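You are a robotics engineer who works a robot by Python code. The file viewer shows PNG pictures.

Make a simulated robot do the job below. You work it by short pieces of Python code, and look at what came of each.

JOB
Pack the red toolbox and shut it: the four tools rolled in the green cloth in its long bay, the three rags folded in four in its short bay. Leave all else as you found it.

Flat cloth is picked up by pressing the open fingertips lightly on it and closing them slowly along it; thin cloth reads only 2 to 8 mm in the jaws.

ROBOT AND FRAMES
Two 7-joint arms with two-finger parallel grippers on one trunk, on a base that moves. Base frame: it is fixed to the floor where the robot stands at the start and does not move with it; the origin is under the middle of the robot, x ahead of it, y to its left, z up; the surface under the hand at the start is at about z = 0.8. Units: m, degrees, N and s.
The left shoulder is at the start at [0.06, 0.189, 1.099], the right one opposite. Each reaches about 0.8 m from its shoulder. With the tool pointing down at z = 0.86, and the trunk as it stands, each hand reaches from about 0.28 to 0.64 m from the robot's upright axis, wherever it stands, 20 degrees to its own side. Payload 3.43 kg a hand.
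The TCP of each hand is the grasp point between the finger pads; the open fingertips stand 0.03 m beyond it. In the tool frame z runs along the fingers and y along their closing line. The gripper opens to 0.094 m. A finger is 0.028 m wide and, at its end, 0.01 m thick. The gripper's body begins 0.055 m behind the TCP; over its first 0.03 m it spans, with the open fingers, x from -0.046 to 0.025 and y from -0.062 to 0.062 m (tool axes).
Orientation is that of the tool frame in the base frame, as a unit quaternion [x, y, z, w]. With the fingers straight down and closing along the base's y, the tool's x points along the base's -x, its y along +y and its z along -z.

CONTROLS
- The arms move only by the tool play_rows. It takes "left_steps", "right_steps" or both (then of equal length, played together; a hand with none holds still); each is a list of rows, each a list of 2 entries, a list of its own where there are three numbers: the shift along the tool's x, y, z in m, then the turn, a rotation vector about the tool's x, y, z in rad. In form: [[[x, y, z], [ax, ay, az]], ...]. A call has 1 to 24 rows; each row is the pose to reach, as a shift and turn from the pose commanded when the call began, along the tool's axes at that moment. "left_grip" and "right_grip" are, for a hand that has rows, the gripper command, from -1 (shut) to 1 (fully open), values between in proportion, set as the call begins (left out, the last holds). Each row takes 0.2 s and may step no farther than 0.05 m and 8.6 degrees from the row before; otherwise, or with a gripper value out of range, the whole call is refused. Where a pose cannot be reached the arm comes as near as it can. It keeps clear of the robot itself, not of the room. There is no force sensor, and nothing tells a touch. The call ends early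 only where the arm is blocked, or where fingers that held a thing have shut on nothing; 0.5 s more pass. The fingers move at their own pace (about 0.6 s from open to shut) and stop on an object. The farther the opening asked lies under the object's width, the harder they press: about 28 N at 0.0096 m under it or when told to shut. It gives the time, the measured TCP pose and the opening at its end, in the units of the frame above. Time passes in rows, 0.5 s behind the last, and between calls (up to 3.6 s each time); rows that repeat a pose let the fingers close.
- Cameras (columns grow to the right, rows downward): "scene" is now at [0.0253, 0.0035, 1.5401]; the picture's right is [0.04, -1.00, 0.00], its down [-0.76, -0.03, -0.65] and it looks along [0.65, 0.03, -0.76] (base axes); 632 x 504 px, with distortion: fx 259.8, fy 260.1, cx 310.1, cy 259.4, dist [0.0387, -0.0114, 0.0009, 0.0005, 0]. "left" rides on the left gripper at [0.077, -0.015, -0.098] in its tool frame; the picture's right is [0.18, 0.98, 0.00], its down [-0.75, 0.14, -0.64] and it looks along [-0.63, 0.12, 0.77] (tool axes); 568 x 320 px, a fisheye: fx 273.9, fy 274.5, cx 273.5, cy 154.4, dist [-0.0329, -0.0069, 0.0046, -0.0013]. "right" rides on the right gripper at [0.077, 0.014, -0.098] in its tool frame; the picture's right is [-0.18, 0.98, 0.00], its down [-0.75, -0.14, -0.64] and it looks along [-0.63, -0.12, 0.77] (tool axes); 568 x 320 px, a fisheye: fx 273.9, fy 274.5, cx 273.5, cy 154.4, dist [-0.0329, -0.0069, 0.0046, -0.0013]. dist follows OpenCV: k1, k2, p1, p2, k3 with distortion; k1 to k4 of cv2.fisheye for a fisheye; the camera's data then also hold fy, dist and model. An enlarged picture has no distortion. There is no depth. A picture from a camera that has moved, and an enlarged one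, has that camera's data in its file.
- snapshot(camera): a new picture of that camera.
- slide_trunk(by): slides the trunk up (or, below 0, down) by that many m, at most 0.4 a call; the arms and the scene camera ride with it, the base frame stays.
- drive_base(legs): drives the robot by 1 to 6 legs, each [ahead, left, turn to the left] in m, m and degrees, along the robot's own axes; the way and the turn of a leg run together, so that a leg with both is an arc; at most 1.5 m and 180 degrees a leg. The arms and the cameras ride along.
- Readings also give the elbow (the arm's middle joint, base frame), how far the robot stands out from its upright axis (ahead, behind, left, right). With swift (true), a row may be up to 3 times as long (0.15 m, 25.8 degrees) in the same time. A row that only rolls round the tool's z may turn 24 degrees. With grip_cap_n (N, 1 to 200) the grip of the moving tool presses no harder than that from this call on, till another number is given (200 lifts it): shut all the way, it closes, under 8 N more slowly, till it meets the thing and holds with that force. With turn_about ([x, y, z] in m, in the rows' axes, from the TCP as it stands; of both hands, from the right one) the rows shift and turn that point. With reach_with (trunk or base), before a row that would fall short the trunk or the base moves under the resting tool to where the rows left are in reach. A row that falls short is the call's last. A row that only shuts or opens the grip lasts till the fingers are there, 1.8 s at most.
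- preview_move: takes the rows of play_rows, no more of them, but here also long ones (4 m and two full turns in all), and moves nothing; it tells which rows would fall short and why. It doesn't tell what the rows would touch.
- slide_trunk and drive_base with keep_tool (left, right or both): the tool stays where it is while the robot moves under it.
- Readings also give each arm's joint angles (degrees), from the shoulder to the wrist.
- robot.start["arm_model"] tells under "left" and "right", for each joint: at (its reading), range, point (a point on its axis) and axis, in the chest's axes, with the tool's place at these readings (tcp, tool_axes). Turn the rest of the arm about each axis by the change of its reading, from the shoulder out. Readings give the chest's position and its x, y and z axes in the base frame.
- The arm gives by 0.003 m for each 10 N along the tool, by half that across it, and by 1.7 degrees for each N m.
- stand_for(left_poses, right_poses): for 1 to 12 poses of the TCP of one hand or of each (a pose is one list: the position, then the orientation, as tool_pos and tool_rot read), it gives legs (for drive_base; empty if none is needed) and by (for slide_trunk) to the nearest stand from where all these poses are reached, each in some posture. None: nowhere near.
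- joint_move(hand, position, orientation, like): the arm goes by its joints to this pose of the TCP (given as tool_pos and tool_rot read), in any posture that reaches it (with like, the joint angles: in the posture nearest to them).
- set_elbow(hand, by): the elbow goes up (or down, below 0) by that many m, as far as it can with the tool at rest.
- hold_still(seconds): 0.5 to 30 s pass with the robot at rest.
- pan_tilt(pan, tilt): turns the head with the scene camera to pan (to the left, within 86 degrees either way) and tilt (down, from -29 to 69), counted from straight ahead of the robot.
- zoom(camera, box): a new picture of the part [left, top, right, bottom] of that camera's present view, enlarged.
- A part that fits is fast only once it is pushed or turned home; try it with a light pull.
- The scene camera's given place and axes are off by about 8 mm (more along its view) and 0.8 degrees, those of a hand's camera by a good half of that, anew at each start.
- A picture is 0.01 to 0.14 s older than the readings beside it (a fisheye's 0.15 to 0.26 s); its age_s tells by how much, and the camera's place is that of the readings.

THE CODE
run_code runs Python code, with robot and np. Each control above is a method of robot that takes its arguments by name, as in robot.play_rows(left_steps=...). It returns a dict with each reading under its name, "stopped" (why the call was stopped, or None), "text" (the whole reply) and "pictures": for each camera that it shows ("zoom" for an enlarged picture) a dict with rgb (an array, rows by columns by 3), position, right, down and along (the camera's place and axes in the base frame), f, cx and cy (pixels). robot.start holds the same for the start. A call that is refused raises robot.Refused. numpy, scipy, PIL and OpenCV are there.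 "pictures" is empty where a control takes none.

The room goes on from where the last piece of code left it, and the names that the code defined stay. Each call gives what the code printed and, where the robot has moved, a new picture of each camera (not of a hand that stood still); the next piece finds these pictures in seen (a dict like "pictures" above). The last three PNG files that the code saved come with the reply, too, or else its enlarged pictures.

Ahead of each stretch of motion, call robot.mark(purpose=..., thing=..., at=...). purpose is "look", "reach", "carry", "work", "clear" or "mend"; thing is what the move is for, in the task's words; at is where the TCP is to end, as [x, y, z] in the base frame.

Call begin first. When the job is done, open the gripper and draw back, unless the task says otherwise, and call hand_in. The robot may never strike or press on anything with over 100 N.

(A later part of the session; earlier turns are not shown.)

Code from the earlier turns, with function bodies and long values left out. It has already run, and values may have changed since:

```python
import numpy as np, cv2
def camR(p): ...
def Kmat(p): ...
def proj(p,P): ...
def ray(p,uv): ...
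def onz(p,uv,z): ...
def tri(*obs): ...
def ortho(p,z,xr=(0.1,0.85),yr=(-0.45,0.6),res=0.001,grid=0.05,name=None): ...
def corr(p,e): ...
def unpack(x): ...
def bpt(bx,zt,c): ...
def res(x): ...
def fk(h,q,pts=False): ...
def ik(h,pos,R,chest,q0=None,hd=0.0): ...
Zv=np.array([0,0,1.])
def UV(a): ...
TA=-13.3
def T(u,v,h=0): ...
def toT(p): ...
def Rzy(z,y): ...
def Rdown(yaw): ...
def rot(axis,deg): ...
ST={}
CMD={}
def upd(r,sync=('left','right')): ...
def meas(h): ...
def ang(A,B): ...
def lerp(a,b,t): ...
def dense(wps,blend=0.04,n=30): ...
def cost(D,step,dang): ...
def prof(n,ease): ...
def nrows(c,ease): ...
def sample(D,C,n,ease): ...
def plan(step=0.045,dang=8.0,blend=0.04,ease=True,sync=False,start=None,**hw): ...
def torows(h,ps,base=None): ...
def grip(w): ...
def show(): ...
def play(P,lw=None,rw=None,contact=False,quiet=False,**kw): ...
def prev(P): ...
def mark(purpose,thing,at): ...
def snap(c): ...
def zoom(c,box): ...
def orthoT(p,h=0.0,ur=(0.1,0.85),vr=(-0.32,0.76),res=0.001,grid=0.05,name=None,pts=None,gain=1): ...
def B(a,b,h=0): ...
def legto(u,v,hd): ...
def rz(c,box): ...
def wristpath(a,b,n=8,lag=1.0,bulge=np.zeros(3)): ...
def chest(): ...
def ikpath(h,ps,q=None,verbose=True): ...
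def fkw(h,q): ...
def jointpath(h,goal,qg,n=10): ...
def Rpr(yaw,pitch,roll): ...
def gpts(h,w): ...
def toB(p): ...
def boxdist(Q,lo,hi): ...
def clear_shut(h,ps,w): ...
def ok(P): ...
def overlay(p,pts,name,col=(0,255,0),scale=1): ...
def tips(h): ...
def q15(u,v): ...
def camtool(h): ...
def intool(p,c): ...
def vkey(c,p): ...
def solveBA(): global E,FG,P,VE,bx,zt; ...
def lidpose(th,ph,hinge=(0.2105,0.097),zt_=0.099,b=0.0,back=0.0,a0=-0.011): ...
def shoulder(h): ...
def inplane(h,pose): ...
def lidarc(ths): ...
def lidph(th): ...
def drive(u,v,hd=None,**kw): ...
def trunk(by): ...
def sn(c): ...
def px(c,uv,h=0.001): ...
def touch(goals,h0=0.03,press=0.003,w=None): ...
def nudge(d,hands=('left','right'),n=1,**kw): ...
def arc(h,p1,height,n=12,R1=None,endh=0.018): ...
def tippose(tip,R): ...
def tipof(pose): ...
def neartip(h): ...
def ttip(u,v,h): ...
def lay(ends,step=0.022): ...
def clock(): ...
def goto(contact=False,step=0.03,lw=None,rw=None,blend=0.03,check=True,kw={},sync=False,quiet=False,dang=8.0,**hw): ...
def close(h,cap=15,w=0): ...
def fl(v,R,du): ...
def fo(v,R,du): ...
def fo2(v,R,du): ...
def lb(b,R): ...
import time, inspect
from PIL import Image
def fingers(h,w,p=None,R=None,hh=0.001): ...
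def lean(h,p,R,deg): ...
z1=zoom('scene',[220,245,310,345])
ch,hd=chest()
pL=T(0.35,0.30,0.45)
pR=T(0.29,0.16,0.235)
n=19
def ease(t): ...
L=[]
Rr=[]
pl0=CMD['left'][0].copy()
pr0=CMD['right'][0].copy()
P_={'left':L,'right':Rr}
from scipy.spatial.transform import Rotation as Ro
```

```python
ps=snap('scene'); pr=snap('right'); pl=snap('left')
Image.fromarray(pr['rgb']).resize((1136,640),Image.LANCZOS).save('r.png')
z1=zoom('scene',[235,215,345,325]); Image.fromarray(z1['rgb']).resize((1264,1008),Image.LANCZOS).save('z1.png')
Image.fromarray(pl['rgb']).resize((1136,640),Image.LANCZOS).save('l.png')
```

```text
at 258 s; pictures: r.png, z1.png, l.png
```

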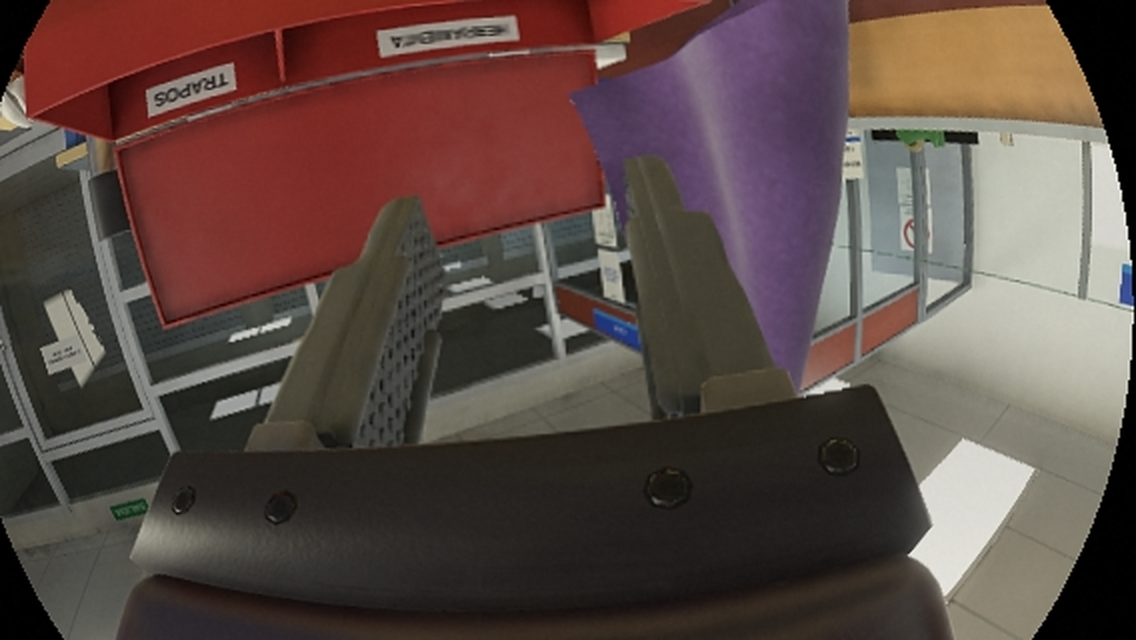

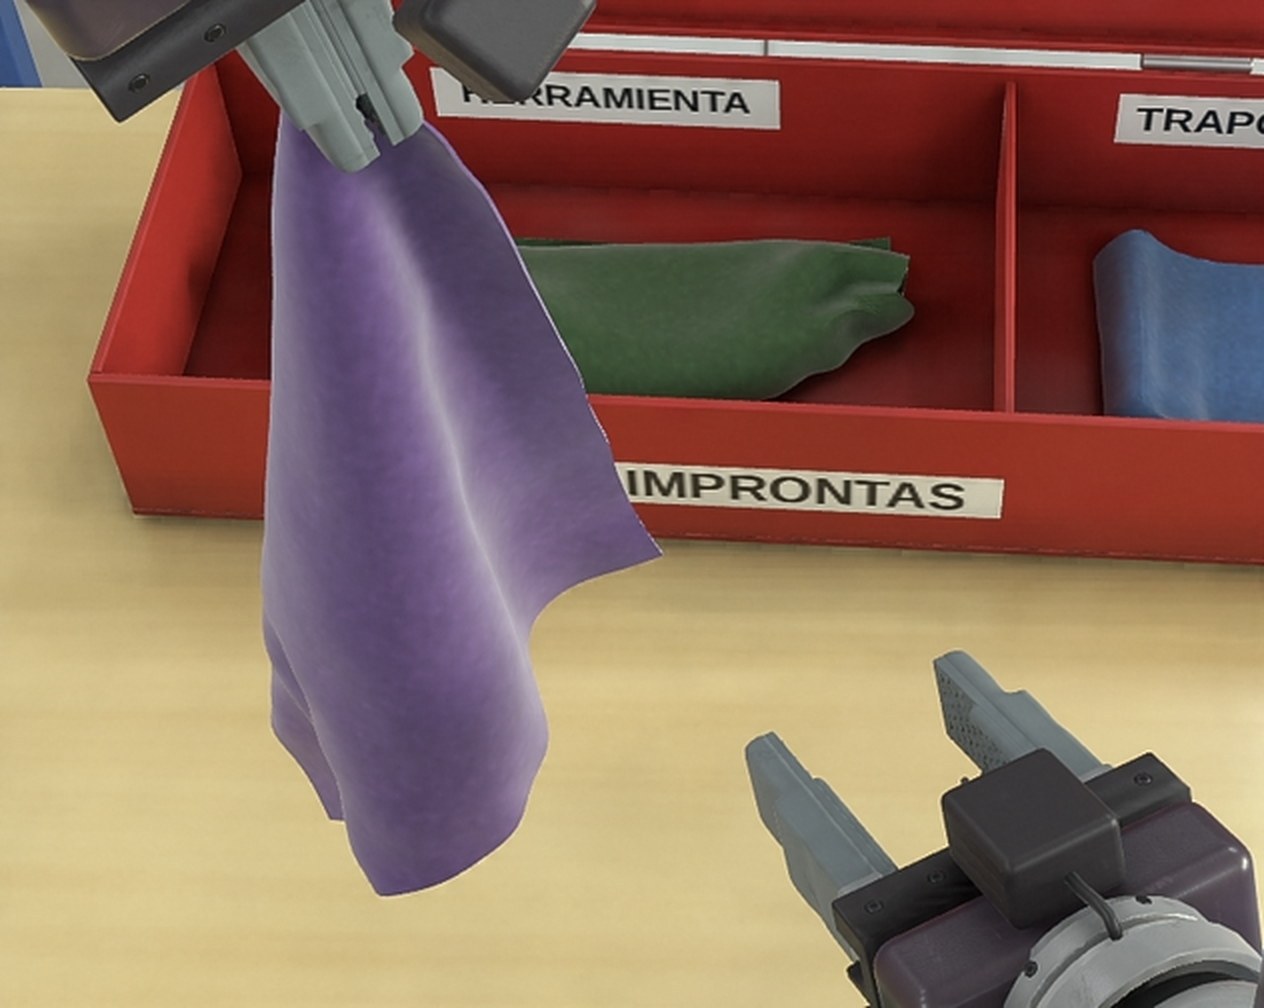

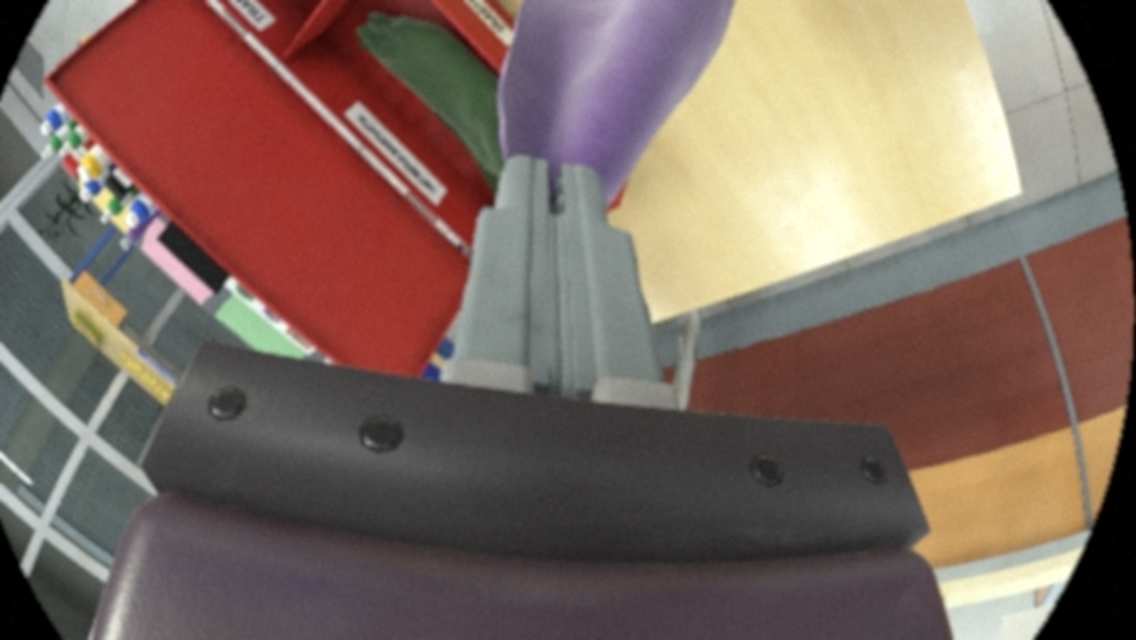

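```python
z2=zoom('right',[270,8,370,108]); Image.fromarray(z2['rgb']).resize((1136,1136),Image.LANCZOS).save('z2.png')
c,e=tri((z1,(661/2,553/2)),(pr,(571/2,94/2))); print(toT(c),e)
def edge3(pa,ptsa,pb,ptsb):
    # match points on a polyline in picture a to a polyline in picture b by least ray distance
    pb_=np.array(ptsb,float); dense=np.vstack([np.linspace(a,b,30) for a,b in zip(pb_,pb_[1:])])
    for uv in ptsa:
        best=min(((tri((pa,uv),(pb,q)),q) for q in dense),key=lambda x:x[0][1][0])
        print(uv,toT(best[0][0]).round(4),best[0][1],best[1].round(1))
edge3(z1,[(630/2,564/2),(590/2,580/2),(555/2,598/2),(533/2,625/2)],pr,np.array([(571,94),(620,79),(665,60),(700,36),(735,5)])/2)
```

```text
[0.4077 0.2408 0.1822] [0.0003, 0.0003]
(315.0, 282.0) [0.404  0.2512 0.1804] [0.0001, 0.0001] [297.3  43.4]
(295.0, 290.0) [0.3993 0.2638 0.1779] [0.0002, 0.0002] [310.8  39.2]
(277.5, 299.0) [0.3943 0.2753 0.1742] [0.0002, 0.0002] [323.2  33.9]
(266.5, 312.5) [0.3854 0.2821 0.171 ] [0.0001, 0.0001] [334.3  28.8]
at 258 s; pictures: z2.png
```

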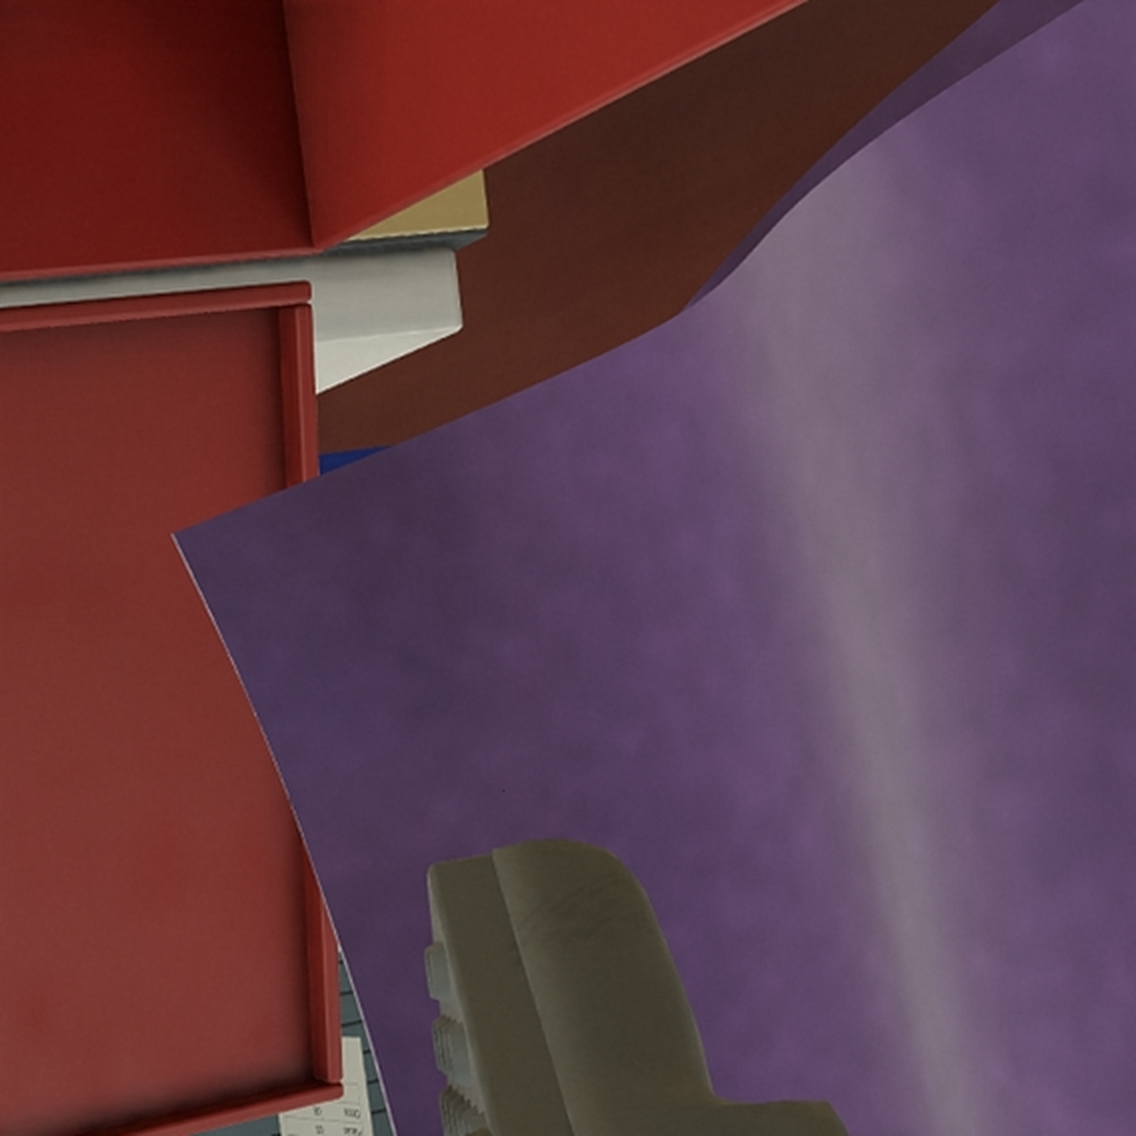

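```python
Rg=Rpr(TA+76,22,0); tipg=T(0.4046,0.2646,0.1895)
pre=tippose(tipg-Rg[:,2]*0.045,Rg); pre2=tippose(tipg-Rg[:,2]*0.075,Rpr(TA+68,22,0))
P_=plan(step=0.022,blend=0.03,right=[pre2,pre])
ikpath('right',P_['right'][1::2]); 
if ok(P_):
    mark('reach','purple rag, second corner',tippose(tipg,Rg)[0])
    play(P_,rw=0.045)
    pr=snap('right'); Image.fromarray(pr['rgb']).resize((1136,640),Image.LANCZOS).save('r.png')
    z1=zoom('scene',[255,245,335,315]); Image.fromarray(z1['rgb']).resize((1264,1008),Image.LANCZOS).save('z1.png')
```

```text
[0.3164 0.164  0.2331] [-16   5  57 117 -25 -67   0] 0.0 0.0
[0.3478 0.1678 0.2309] [ -6  14  50 108 -52 -63   7] 0.0 0.0
[0.3773 0.1774 0.2262] [ -3  25  42  96 -74 -62  17] 0.0 0.0
[0.3878 0.1971 0.2176] [ -5  32  38  89 -81 -63  22] 0.0 0.0
err {'right': ([-0.0002, -0.0008, -0.0001], np.float64(0.46))}
left T [0.3509 0.2997 0.4499] w 0.0021 q [-9.3, 2.8, -2.5, 108.2, 0.0, 51.6, 47.5]
right T [0.3877 0.1963 0.2175] w 0.0453 q [-4.4, 30.1, 40.5, 88.8, -80.7, -63.1, 21.4]
t 259.8 base T [-0.0882  0.1758] -13.9 chest z 1.1847 stopped None
at 260 s; pictures: scene, right, r.png, z1.png
```

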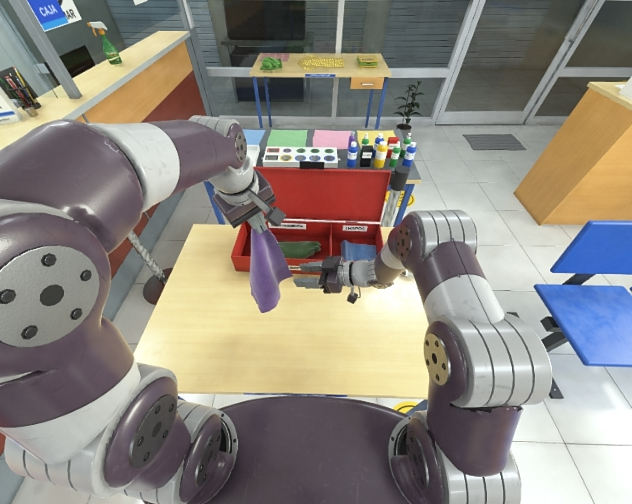

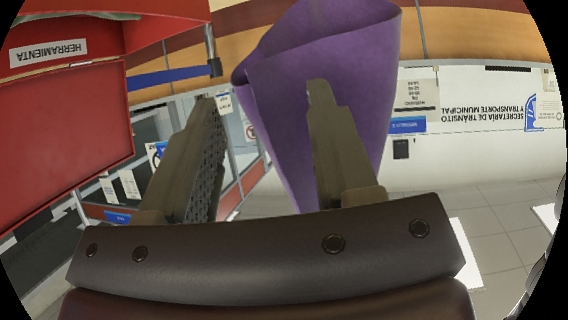

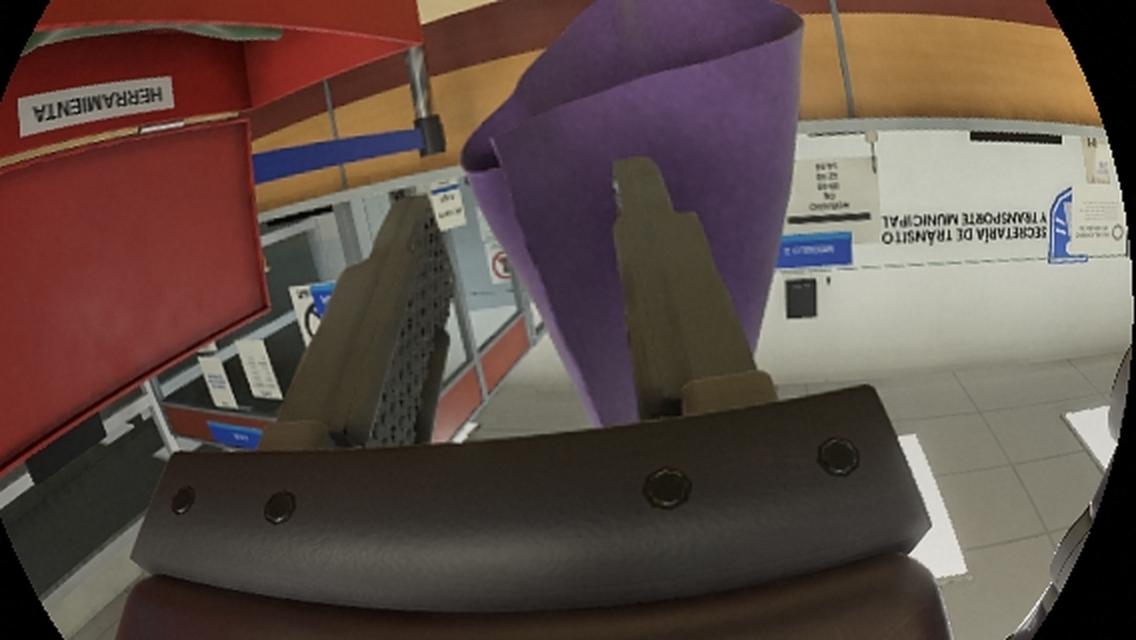

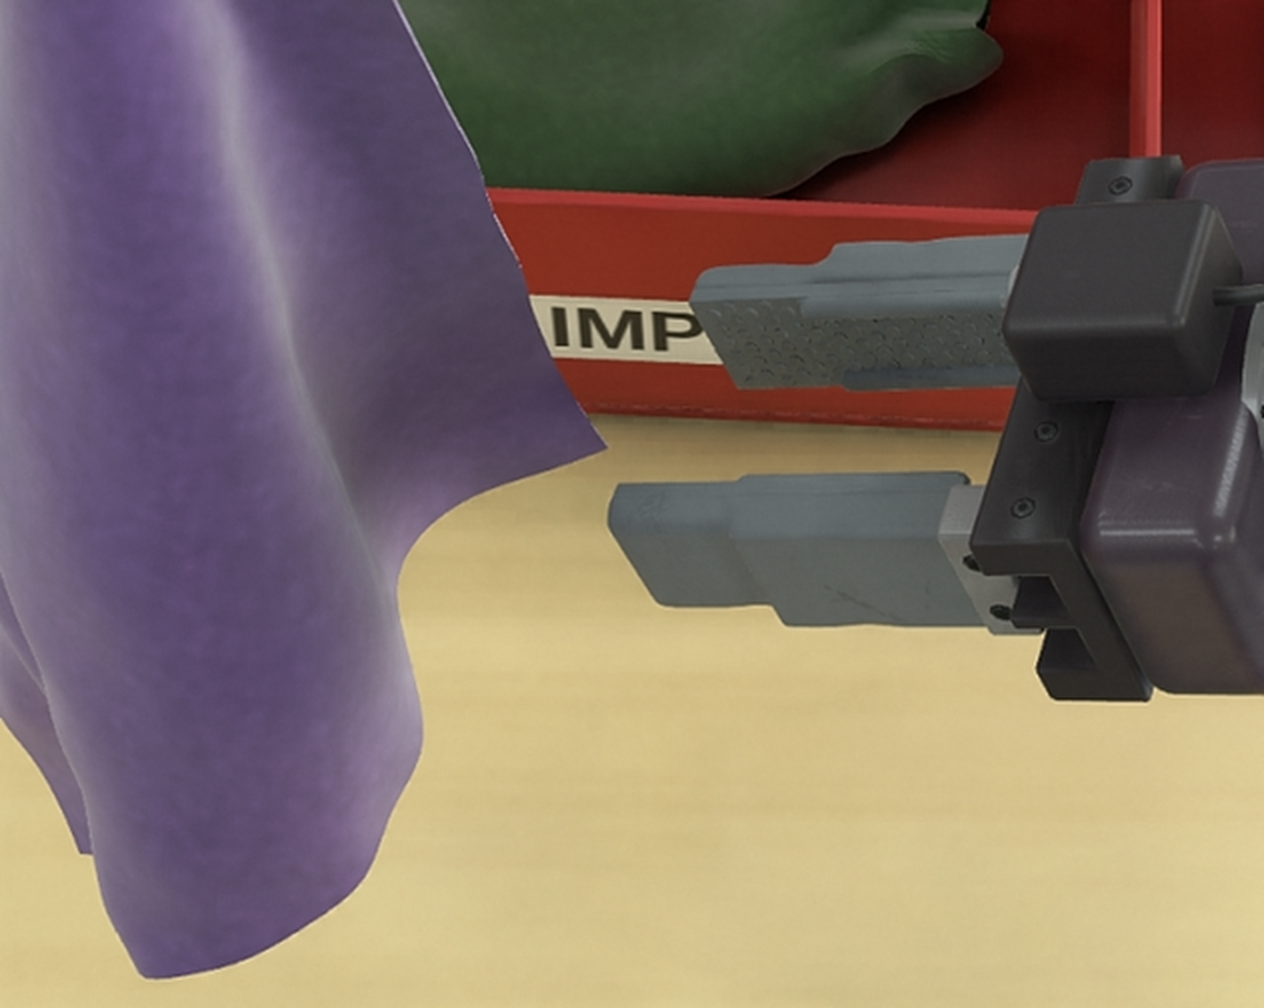

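```python
c,e=tri((z1,(607/2,448/2)),(pr,(492/2,139/2))); print(toT(c),e)
pm,Rm=meas('right')
print('corner in tool',(Rm.T@(c-pm)).round(4))
pg=tippose(tipg,Rg)[0]
print('corner in grasp tool',(Rg.T@(c-pg)).round(4))
e4=np.array(T(0.3993,0.2638,0.1779)-T(0.4077,0.2408,0.1822)); print('e4 tool',(Rg.T@e4).round(4))
```

```text
[0.4071 0.24   0.1818] [0.0018, 0.0018]
corner in tool [ 0.0155 -0.0078  0.0571]
corner in grasp tool [ 0.0158 -0.0084  0.0113]
e4 tool [-0.0036  0.0137  0.0204]
at 260 s; pictures: none, as the robot has not moved
```

```python
pg2=pg+Rg[:,2]*0.004+Rg[:,0]*0.002
goto(right=[(pg2,Rg)],step=0.018,quiet=True)
mark('work','purple rag, second corner',pg2)
play({'right':[CMD['right']]},rw=0,grip_cap_n=20)
pr=snap('right'); Image.fromarray(pr['rgb']).resize((1136,640),Image.LANCZOS).save('r.png')
z1=zoom('scene',[255,245,335,315]); Image.fromarray(z1['rgb']).save('z1.png')
```

```text
err {'right': ([0.0002, 0.0001, 0.0002], np.float64(0.27))}
left T [0.351  0.2998 0.4498] w 0.0021 q [-9.3, 2.8, -2.5, 108.1, 0.0, 51.6, 47.5]
right T [0.3982 0.2414 0.1976] w 0.0021 q [-11.0, 35.7, 39.5, 83.4, -75.1, -60.6, 22.5]
t 263.2 base T [-0.0882  0.1758] -13.9 chest z 1.1846 stopped None
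at 264 s; pictures: scene, right, r.png, z1.png
```

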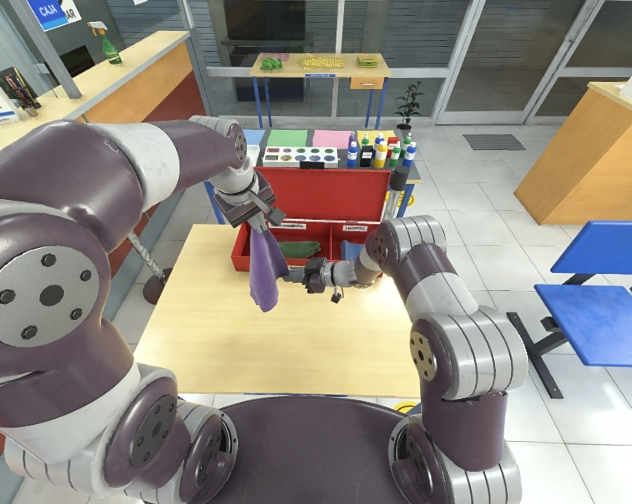

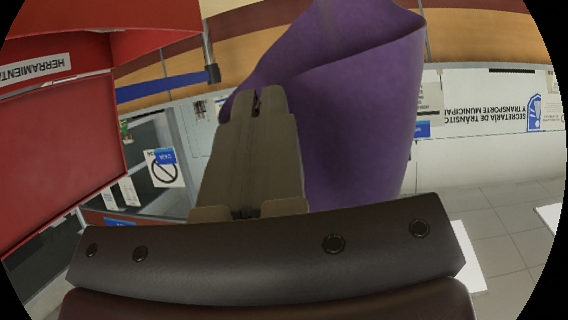

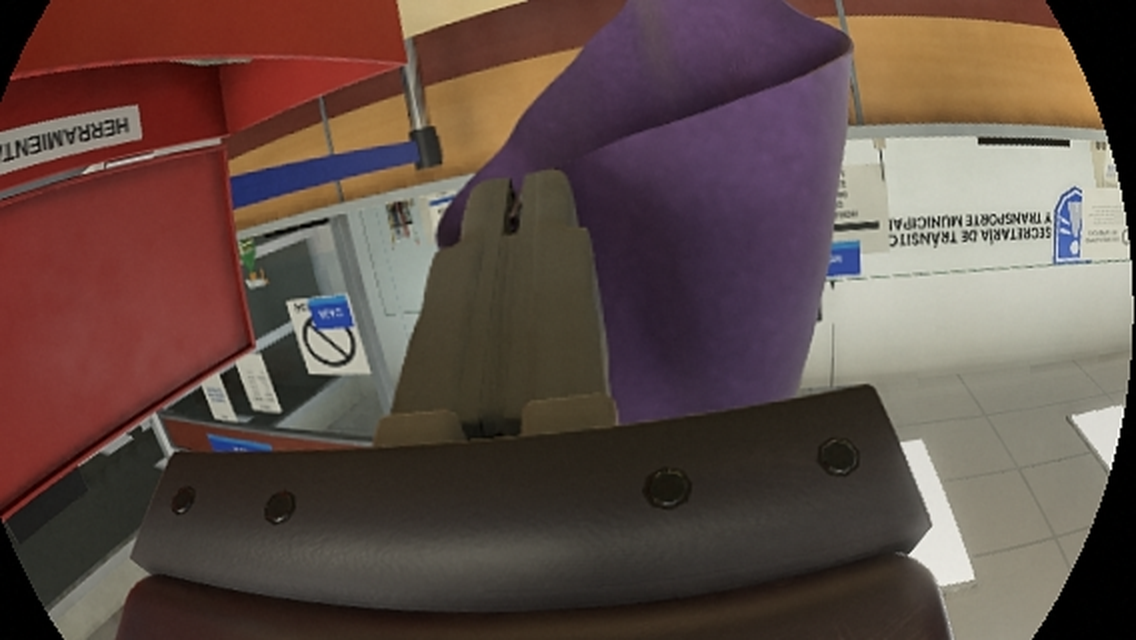

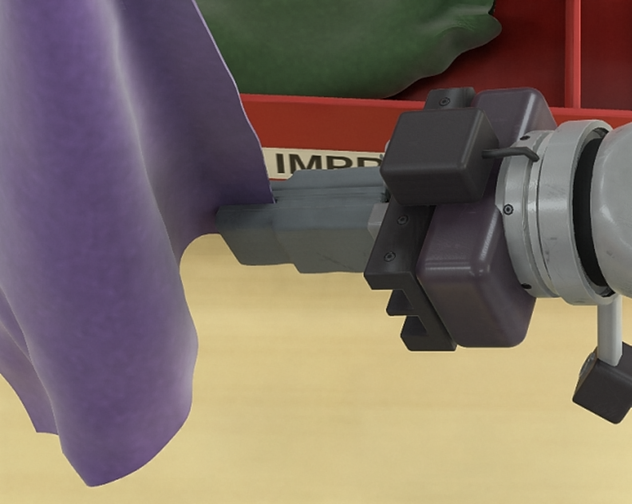

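```python
from scipy.optimize import least_squares
ch,hd=chest(); Rc=rot(Zv,hd)
def fkw(h,q):
    p,R=fk(h,q)[:2]; return ch+Rc@p, Rc@R
for h in ('left','right'):
    p,R=fkw(h,np.array(ST[h+'_joint angles'])); print(h,(p-CMD[h][0]).round(4),np.degrees(Ro.from_matrix(R.T@CMD[h][1]).magnitude()).round(1))
def wristpath(h,tips,q0,qe,prof):
    out=[];q=np.array(q0,float)
    for tip,(s5,s6,s7) in zip(tips,prof):
        w=np.array([q0[4]+(qe[4]-q0[4])*s5,q0[5]+(qe[5]-q0[5])*s6,q0[6]+(qe[6]-q0[6])*s7])
        qr=np.array(q0[:4])+(np.array(qe[:4])-np.array(q0[:4]))*s6
        def f(x):
            p,R=fkw(h,np.r_[x,w]); return np.r_[(p+R[:,2]*0.03-tip)*1000,(x-qr)*0.02]
        x=least_squares(f,q[:4]).x; q=np.r_[x,w]; p,R=fkw(h,q); out.append((tippose(tip,R),q.copy()))
    return out
tl0=tipof(CMD['left']); tr0=tipof(CMD['right'])
tl1=T(0.425,0.305,0.32); tr1=T(0.425,0.305-0.228,0.315)
RL1=lean('left',tl1,Rdown(158),14); RR1=lean('right',tr1,Rdown(90),14)
qeR,e,ea=ik('right',*tippose(tr1,RR1),ch,[-10,10,15,100,0,40,-80],hd); print(qeR.round(),e,ea)
qeL,e,ea=ik('left',*tippose(tl1,RL1),ch,[-10,10,15,100,0,40,160],hd); print(qeL.round(),e,ea)
n=22; S=[0.6*(i/n)+0.4*(0.5-0.5*np.cos(np.pi*i/n)) for i in range(1,n+1)]
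d0=tr0-tl0; d1=tr1-tl1
TL=[tl0+(tl1-tl0)*s for s in S]
TR=[]
for s,tl in zip(S,TL):
    om=np.arccos(d0@d1/np.linalg.norm(d0)/np.linalg.norm(d1))
    d=(np.sin((1-s)*om)*d0/np.linalg.norm(d0)+np.sin(s*om)*d1/np.linalg.norm(d1))/np.sin(om)
    rad=np.linalg.norm(d0)+(np.linalg.norm(d1)-np.linalg.norm(d0))*s-0.018*np.sin(np.pi*s)**0.7
    TR.append(tl+d*rad)
sm=lambda x:np.clip(x,0,1)
W=wristpath('right',TR,ST['right_joint angles'],qeR,[(sm(s/0.75),s,sm(s/0.85)) for s in S])
L=[tippose(t,lean('left',t,Rdown(38+120*s),20-6*s)) for t,s in zip(TL,S)]
P_={'left':L,'right':[w[0] for w in W]}
for (pose,q),tl in list(zip(W,TL))[1::2]:
    R=pose[1]; print(toT(tipof(pose)).round(3),q.round().astype(int),'z',(toT(pose[0]+R[:,2])-toT(pose[0])).round(2),'-x',(toT(pose[0]-R[:,0])-toT(pose[0])).round(2),round(np.linalg.norm(tipof(pose)-tl),3))
for h in P_:
    Rs=[CMD[h][1]]+[x[1] for x in P_[h]]
    print(h,np.round([np.degrees(Ro.from_matrix(a.T@b).magnitude()) for a,b in zip(Rs,Rs[1:])],1))
print(ok(P_))
```

```text
left [-0.0004 -0.0014  0.0014] 0.3
right [ 0.0001 -0.0013  0.0012] 0.4
[-12.  17.  12.  91.   0.  45. -79.] 3.957757625269821e-05 6.921672426231335e-06
[ -7.  15.  13.  93.   0.  45. 165.] 3.204536063900865e-05 6.521049158439561e-06
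[0.407 0.249 0.19 ] [-11  30  40  90 -69 -54  15] z [ 0.33  0.83 -0.45] -x [0.07 0.46 0.89] 0.235
[0.41  0.226 0.194] [-12  24  39  97 -61 -46   6] z [ 0.42  0.73 -0.54] -x [0.05 0.58 0.81] 0.229
[0.413 0.201 0.2  ] [-14  19  37 103 -52 -36  -5] z [ 0.5   0.59 -0.63] -x [0.03 0.72 0.7 ] 0.225
[0.415 0.176 0.209] [-16  15  34 107 -42 -25 -17] z [ 0.56  0.44 -0.7 ] -x [0.03 0.83 0.55] 0.22
[0.418 0.152 0.221] [-18  13  31 108 -31 -14 -30] z [ 0.57  0.3  -0.77] -x [0.05 0.92 0.4 ] 0.217
[0.42  0.131 0.236] [-18  12  27 108 -19  -2 -44] z [ 0.54  0.18 -0.82] -x [0.08 0.96 0.27] 0.216
[0.422 0.113 0.252] [-17  12  24 105  -9  10 -57] z [ 0.48  0.12 -0.87] -x [0.11 0.98 0.19] 0.216
[0.423 0.099 0.27 ] [-15  13  20 102   0  21 -69] z [ 0.41  0.1  -0.91] -x [0.09 0.98 0.15] 0.218
[0.424 0.09  0.286] [-13  14  17  98   0  30 -79] z [ 0.34  0.08 -0.94] -x [-0.04  1.    0.07] 0.22
[0.425 0.083 0.302] [-13  16  15  94   0  39 -79] z [ 0.28  0.06 -0.96] -x [-0.02  1.    0.06] 0.223
[0.425 0.077 0.315] [-12  17  12  91   0  45 -79] z [ 0.24  0.05 -0.97] -x [-0.01  1.    0.05] 0.228
left [3.7 4.  4.5 4.9 5.3 5.7 6.  6.3 6.5 6.6 6.7 6.7 6.6 6.5 6.3 6.  5.7 5.3 4.9 4.5 4.  3.5]
right [4.3 4.7 5.1 5.5 5.7 5.9 5.9 5.7 5.4 4.9 4.3 3.8 3.2 2.8 2.6 3.  5.5 4.2 1.9 1.8 1.6 1.4]
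True
at 264 s; pictures: scene
```

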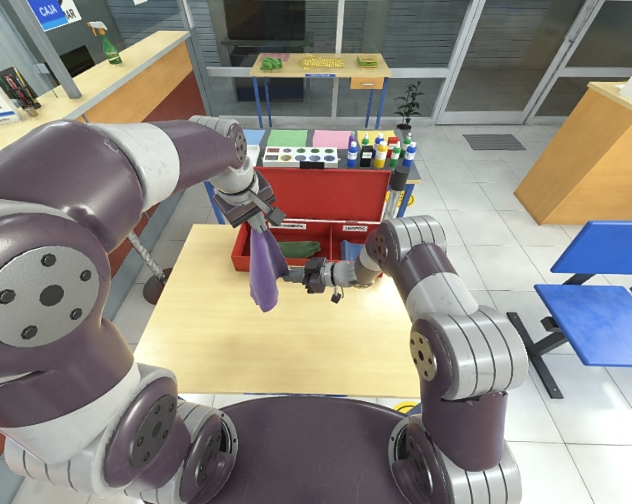

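```python
TL=[]
for s in S:
    t=tl0+(tl1-tl0)*s; t[2]=tl0[2]+(tl1[2]-tl0[2])*s**2.6; TL.append(t)
TR=[]
for s,tl in zip(S,TL):
    d=(np.sin((1-s)*om)*d0/np.linalg.norm(d0)+np.sin(s*om)*d1/np.linalg.norm(d1))/np.sin(om)
    rad=np.linalg.norm(d0)+(np.linalg.norm(d1)-np.linalg.norm(d0))*s-0.018*np.sin(np.pi*s)**0.7
    TR.append(tl+d*rad)
W=wristpath('right',TR,ST['right_joint angles'],qeR,[(sm(s/0.75),s,sm(s/0.95)) for s in S])
L=[tippose(t,lean('left',t,Rdown(38+120*s),20-6*s**3)) for t,s in zip(TL,S)]
P_={'left':L,'right':[w[0] for w in W]}
print([round(toT(t)[2],3) for t in TR])
if ok(P_):
    mark('work','purple rag, spread out',P_['right'][-1][0])
    play(P_)
```

```text
[np.float64(0.191), np.float64(0.196), np.float64(0.201), np.float64(0.207), np.float64(0.214), np.float64(0.221), np.float64(0.229), np.float64(0.237), np.float64(0.245), np.float64(0.254), np.float64(0.262), np.float64(0.27), np.float64(0.278), np.float64(0.285), np.float64(0.291), np.float64(0.296), np.float64(0.301), np.float64(0.305), np.float64(0.309), np.float64(0.311), np.float64(0.313), np.float64(0.315)]
err {'left': ([0.0016, 0.0002, -0.0001], np.float64(0.34)), 'right': ([-0.0005, -0.0022, -0.0013], np.float64(0.59))}
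left T [0.4193 0.3065 0.349 ] w 0.0018 q [-6.9, 19.2, 4.2, 98.0, 0.3, 44.2, 165.0]
right T [0.4179 0.0733 0.3428] w 0.0021 q [-11.3, 29.3, -12.9, 106.5, 0.7, 42.7, -79.6]
t 269.3 base T [-0.0882  0.1758] -13.9 chest z 1.1847 stopped None
at 270 s; pictures: scene, right, left
```

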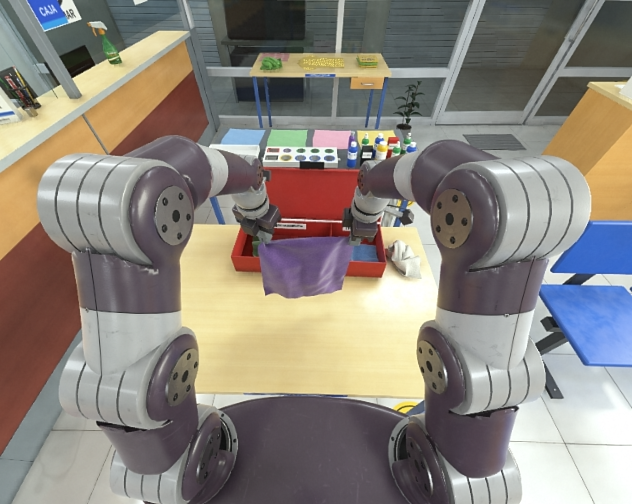

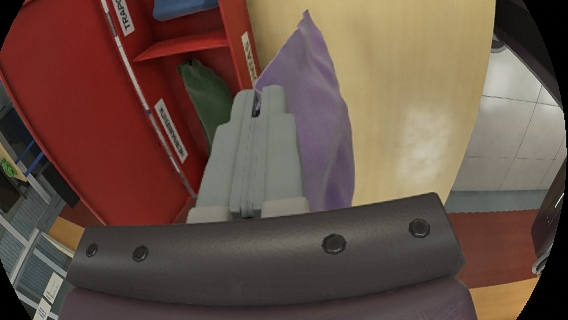

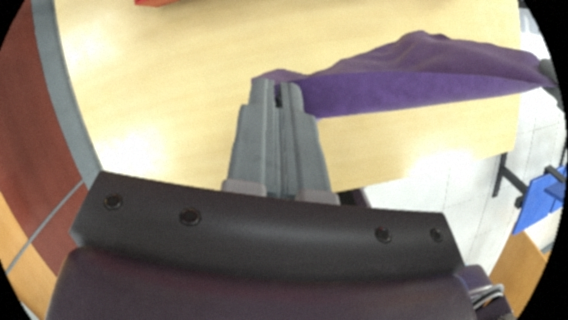

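```python
z1=zoom('scene',[235,200,385,330]); Image.fromarray(z1['rgb']).resize((1264,1008),Image.LANCZOS).save('z1.png')
pr=snap('right'); pl=snap('left')
Image.fromarray(np.vstack([pl['rgb'],pr['rgb']])).resize((1136,1280),Image.LANCZOS).save('l.png')
```

```text
at 270 s; pictures: z1.png, l.png
```

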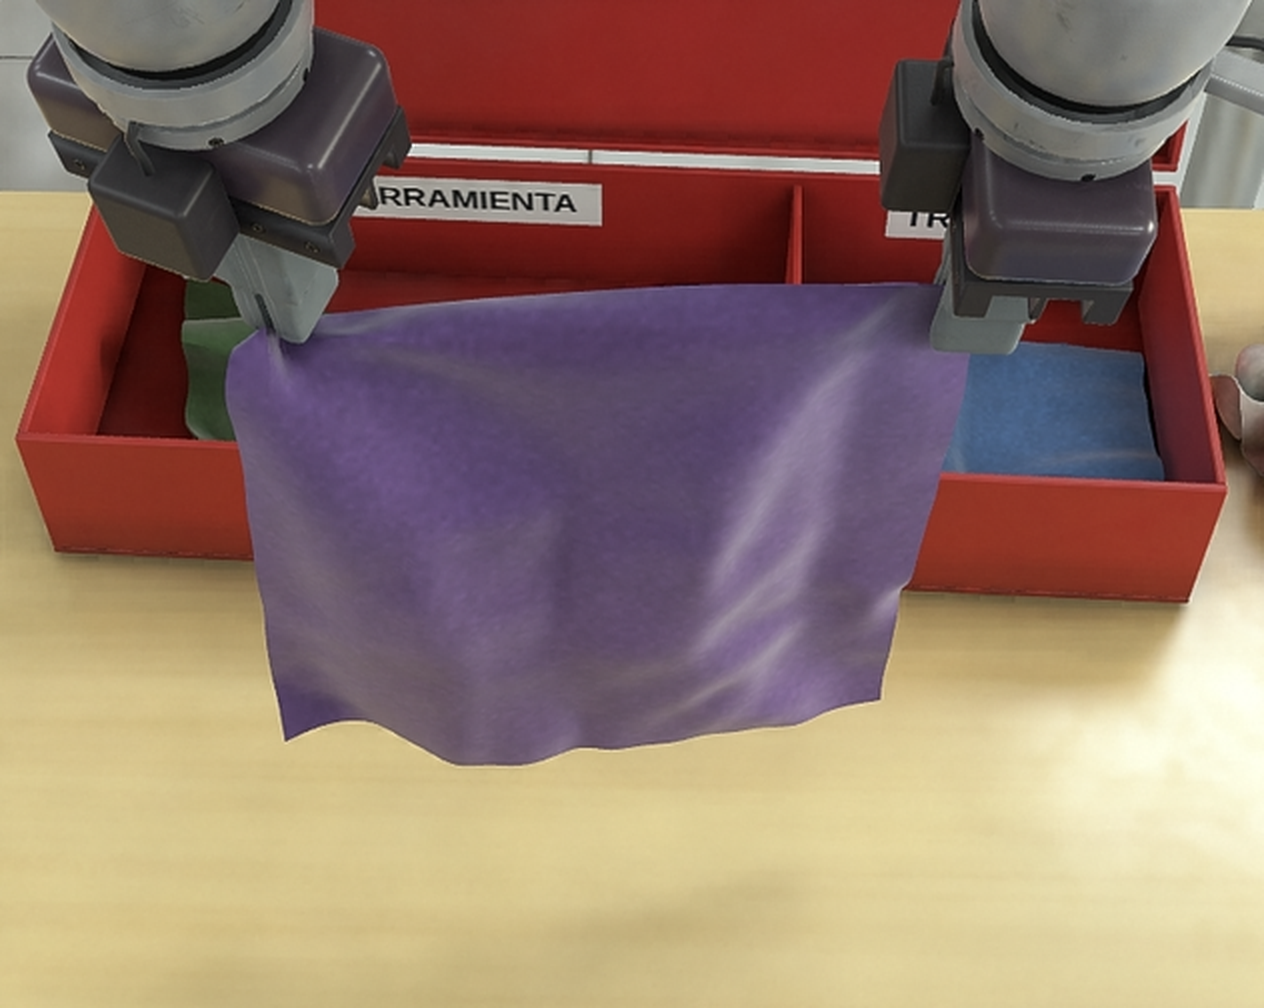

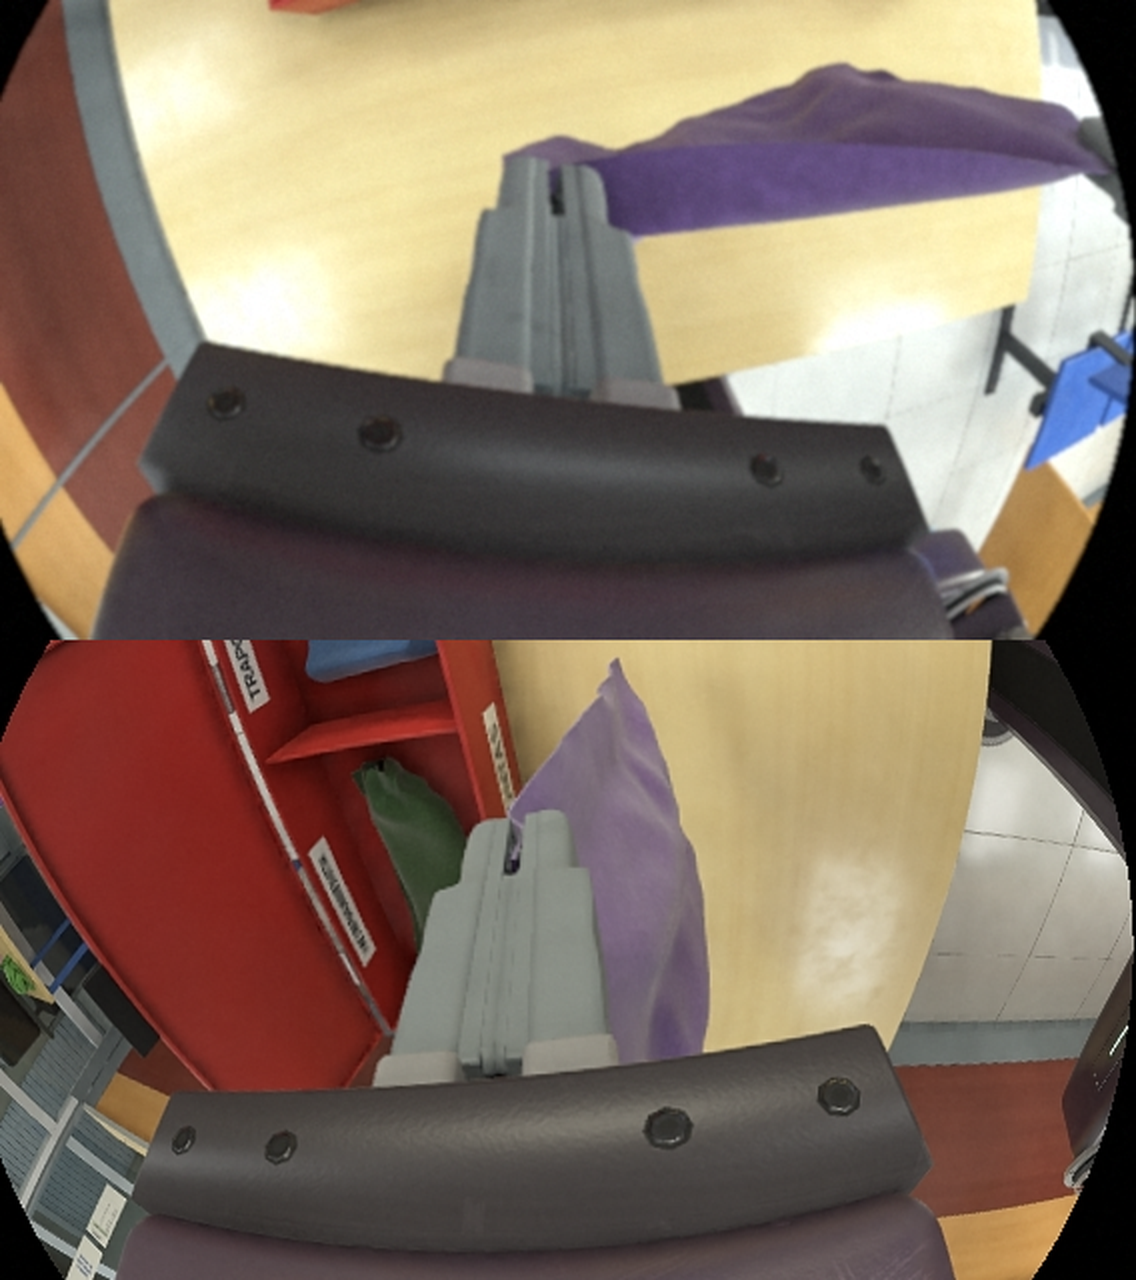

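```python
c,e=tri((z1,(881/2,699/2)),(pr,(616/2,19/2))); print('bottom right',toT(c),e)
print('tips',toT(tipof(meas('left'))),toT(tipof(meas('right'))))
print('bottom left at same h',px(z1,(285/2,741/2),toT(c)[2]),px(z1,(350/2,720/2),toT(c)[2]),px(z1,(490/2,765/2),toT(c)[2]))
def sim2(paths,lb,mu,Lc=0.25,muc=0.9,dt=1e-4,rowt=0.2,x0=None,tend=0.3):
    """paths: (B,rows,2) tip positions; node 0 is held, clamped pointing down"""
    paths=np.array(paths); Bn=len(paths); N=42; ds=Lc/(N-1); g=9.81
    lb=np.broadcast_to(lb,(Bn,))[:,None]; mu=np.broadcast_to(mu,(Bn,))[:,None]
    X=np.zeros((Bn,N))+paths[:,0,0][:,None]; Z=paths[:,0,1][:,None]-np.arange(N)*ds
    if x0 is not None: X,Z=x0[0].copy(),x0[1].copy()
    X=X+0j; Pz=X+1j*Z; V=np.zeros_like(Pz); ks=g*Lc/0.004/ds**2; kb=g*lb**3/ds**4; kc=g/2e-5
    ft=np.zeros((Bn,N)); fc=np.zeros((Bn,N)); rows=paths.shape[1]; steps=int(((rows-1)*rowt+tend)/dt); hist=[]
    ii=np.arange(N); far=(ii[None,:]-ii[:,None])>=4; bi=np.arange(Bn)[:,None]; th=0.002
    pc=paths[...,0]+1j*paths[...,1]
    for s in range(steps):
        t=min(s*dt/rowt,rows-1-1e-9); k=int(t); tip=pc[:,k]+(pc[:,k+1]-pc[:,k])*(t-k)
        D=Pz[:,1:]-Pz[:,:-1]; l=np.abs(D); Tn=D/l; dv=((V[:,1:]-V[:,:-1])*Tn.conj()).real
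        F=np.zeros_like(Pz); f=(ks*(l-ds)+800*dv)*Tn; F[:,:-1]+=f; F[:,1:]-=f
        ang=np.angle(Tn[:,1:]*Tn[:,:-1].conj()); M=kb*ds*ang
        n0=1j*Tn[:,:-1]; n1=1j*Tn[:,1:]
        F[:,:-2]-=M*n0; F[:,1:-1]+=M*(n0+n1); F[:,2:]-=M*n1
        a0=np.angle(Tn[:,0]*1j); F[:,1]-=kb[:,0]*ds*a0*1j*Tn[:,0]
        F+=-1j*g-6*V
        Nn=np.maximum(0,-Pz.imag*kc-200*V.imag*(Pz.imag<0))
        ft=np.clip(ft-kc*V.real*dt,-mu*Nn,mu*Nn); F+=ft+1j*Nn
        if s%25==0:
            dist=np.abs(Pz.real[:,:,None]-Pz.real[:,None,:])+10*(~far)[None]+10*(Pz.imag[:,None,:]>0.001)
            j=dist.argmin(2); okc=dist.min(2)<ds*0.7
        gap=Pz.imag-th; Nc=np.maximum(0,-gap*kc-200*V.imag*(gap<0))*okc
        fc=np.clip(fc-kc*(V.real-V.real[bi,j])*dt,-muc*Nc,muc*Nc); c=fc+1j*Nc; F+=c
        if Nc.any(): np.subtract.at(F,(bi,j),c)
        V+=F*dt; V[:,0]=(tip-Pz[:,0])/dt; Pz+=V*dt
        if s%int(rowt/dt)==0: hist.append(Pz.copy())
    hist.append(Pz.copy()); return np.array(hist)
def drawsim(H,idx,name='sim.png',every=2,ur=(0.15,0.55),hr=0.28,sc=1500):
    ims=[]
    for b in idx:
        im=np.full((int(hr*sc)+10,int((ur[1]-ur[0])*sc),3),255,np.uint8)
        for k in list(range(0,len(H),every))+[len(H)-1]:
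            pts=np.c_[(H[k,b].real-ur[0])*sc,(hr-H[k,b].imag)*sc].astype(np.int32)
            cv2.polylines(im,[pts],False,(255,0,0) if k==len(H)-1 else (int(200*k/len(H)),100,200),1)
        ims.append(im)
    Image.fromarray(np.vstack([np.hstack(ims[i:i+2]) for i in range(0,len(ims),2)])).save(name)
Lc=0.25
ph1=[(0.49,Lc+0.003),(0.465,Lc-0.005),(0.44,Lc-0.013),(0.415,Lc-0.024),(0.39,Lc-0.038),(0.365,Lc-0.055),(0.34,Lc-0.074),(0.315,Lc-0.094),(0.292,Lc-0.113),(0.275,Lc-0.127)]
t0=time.time()
H=sim2([ph1]*6,[0.011,0.011,0.011,0.016,0.016,0.016],[0.25,0.4,0.6]*2)
print(time.time()-t0,H[-1,:,-1].real.round(3))
drawsim(H,[0,2,3,5],every=1)
```

```text
bottom right [0.4345 0.0828 0.0688] [0.0016, 0.0016]
tips [0.4266 0.3054 0.3199] [0.4252 0.075  0.3137]
bottom left at same h [0.4054 0.3399 0.0688] [0.4167 0.3131 0.0688] [0.3956 0.2506 0.0688]
2.173764228820801 [0.439 0.447 0.453 0.44  0.447 0.453]
at 270 s; pictures: sim.png
```

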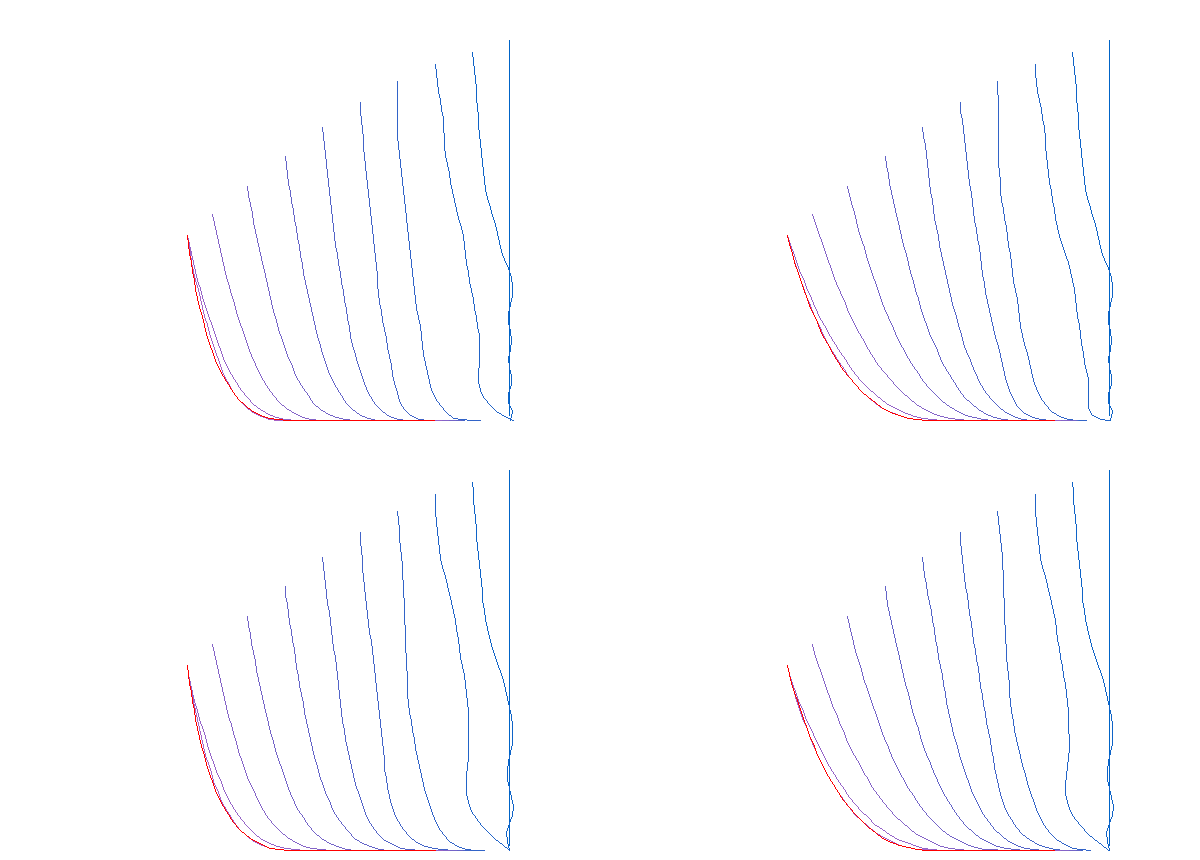

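```python
Lc=0.245
ph1=[(0.49,Lc+0.003),(0.465,Lc-0.005),(0.44,Lc-0.013),(0.415,Lc-0.024),(0.39,Lc-0.038),(0.365,Lc-0.055),(0.34,Lc-0.074),(0.315,Lc-0.094),(0.292,Lc-0.113),(0.275,Lc-0.127)]
lbs=[0.011,0.011,0.016,0.016]; mus=[0.25,0.6]*2
H1=sim2([ph1]*4,lbs,mus,Lc=Lc)
uf=H1[-1,:,-1].real; print(uf)
def offset(Pz,Lc=0.245,hem=0.023):
    N=len(Pz); ds=Lc/(N-1); k=Pz.real.argmin(); i=k//2
    sb=np.interp(Pz[i].real,Pz[k:].real,np.arange(k,N)*ds)
    return (hem+i*ds)-(Lc-sb)   # >0: the top layer is longer
def ph2(uf,rel): return [ph1[-1]]+[(uf+a,b) for a,b in rel]
cands={'tri':[(-0.15,0.118),(-0.125,0.113),(-0.10,0.10),(-0.08,0.083),(-0.06,0.063),(-0.043,0.043),(-0.03,0.025),(-0.023,0.008)],
'mid':[(-0.15,0.121),(-0.125,0.119),(-0.10,0.11),(-0.077,0.095),(-0.056,0.075),(-0.039,0.053),(-0.028,0.03),(-0.023,0.008)],
'cir':[(-0.15,0.122),(-0.125,0.123),(-0.098,0.117),(-0.072,0.103),(-0.05,0.083),(-0.034,0.058),(-0.025,0.033),(-0.023,0.008)]}
paths=[ph2(uf[b],c) for c in cands.values() for b in range(4)]
x0=np.tile(H1[-1],(3,1))
H2=sim2(paths,lbs*3,mus*3,Lc=Lc,x0=(x0.real,x0.imag),tend=0.5)
for i,nm in enumerate(cands):
    print(nm,[round(offset(H2[-1,4*i+b]),4) for b in range(4)],'slide',(H2[-1,4*i:4*i+4,-1].real-uf).round(4))
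drawsim(H2,[0,3,4,7,8,11],every=1,hr=0.14,ur=(0.25,0.47),sc=2500)
```

```text
[0.4386 0.4519 0.4391 0.4518]
tri [np.float64(0.0068), np.float64(0.0069), np.float64(0.0069), np.float64(0.0066)] slide [-0.     -0.0001 -0.0049 -0.0002]
mid [np.float64(0.0215), np.float64(0.0217), np.float64(0.0194), np.float64(0.0194)] slide [-0. -0. -0. -0.]
cir [np.float64(0.0336), np.float64(0.0337), np.float64(0.0289), np.float64(0.0288)] slide [-0. -0. -0. -0.]
at 270 s; pictures: sim.png
```

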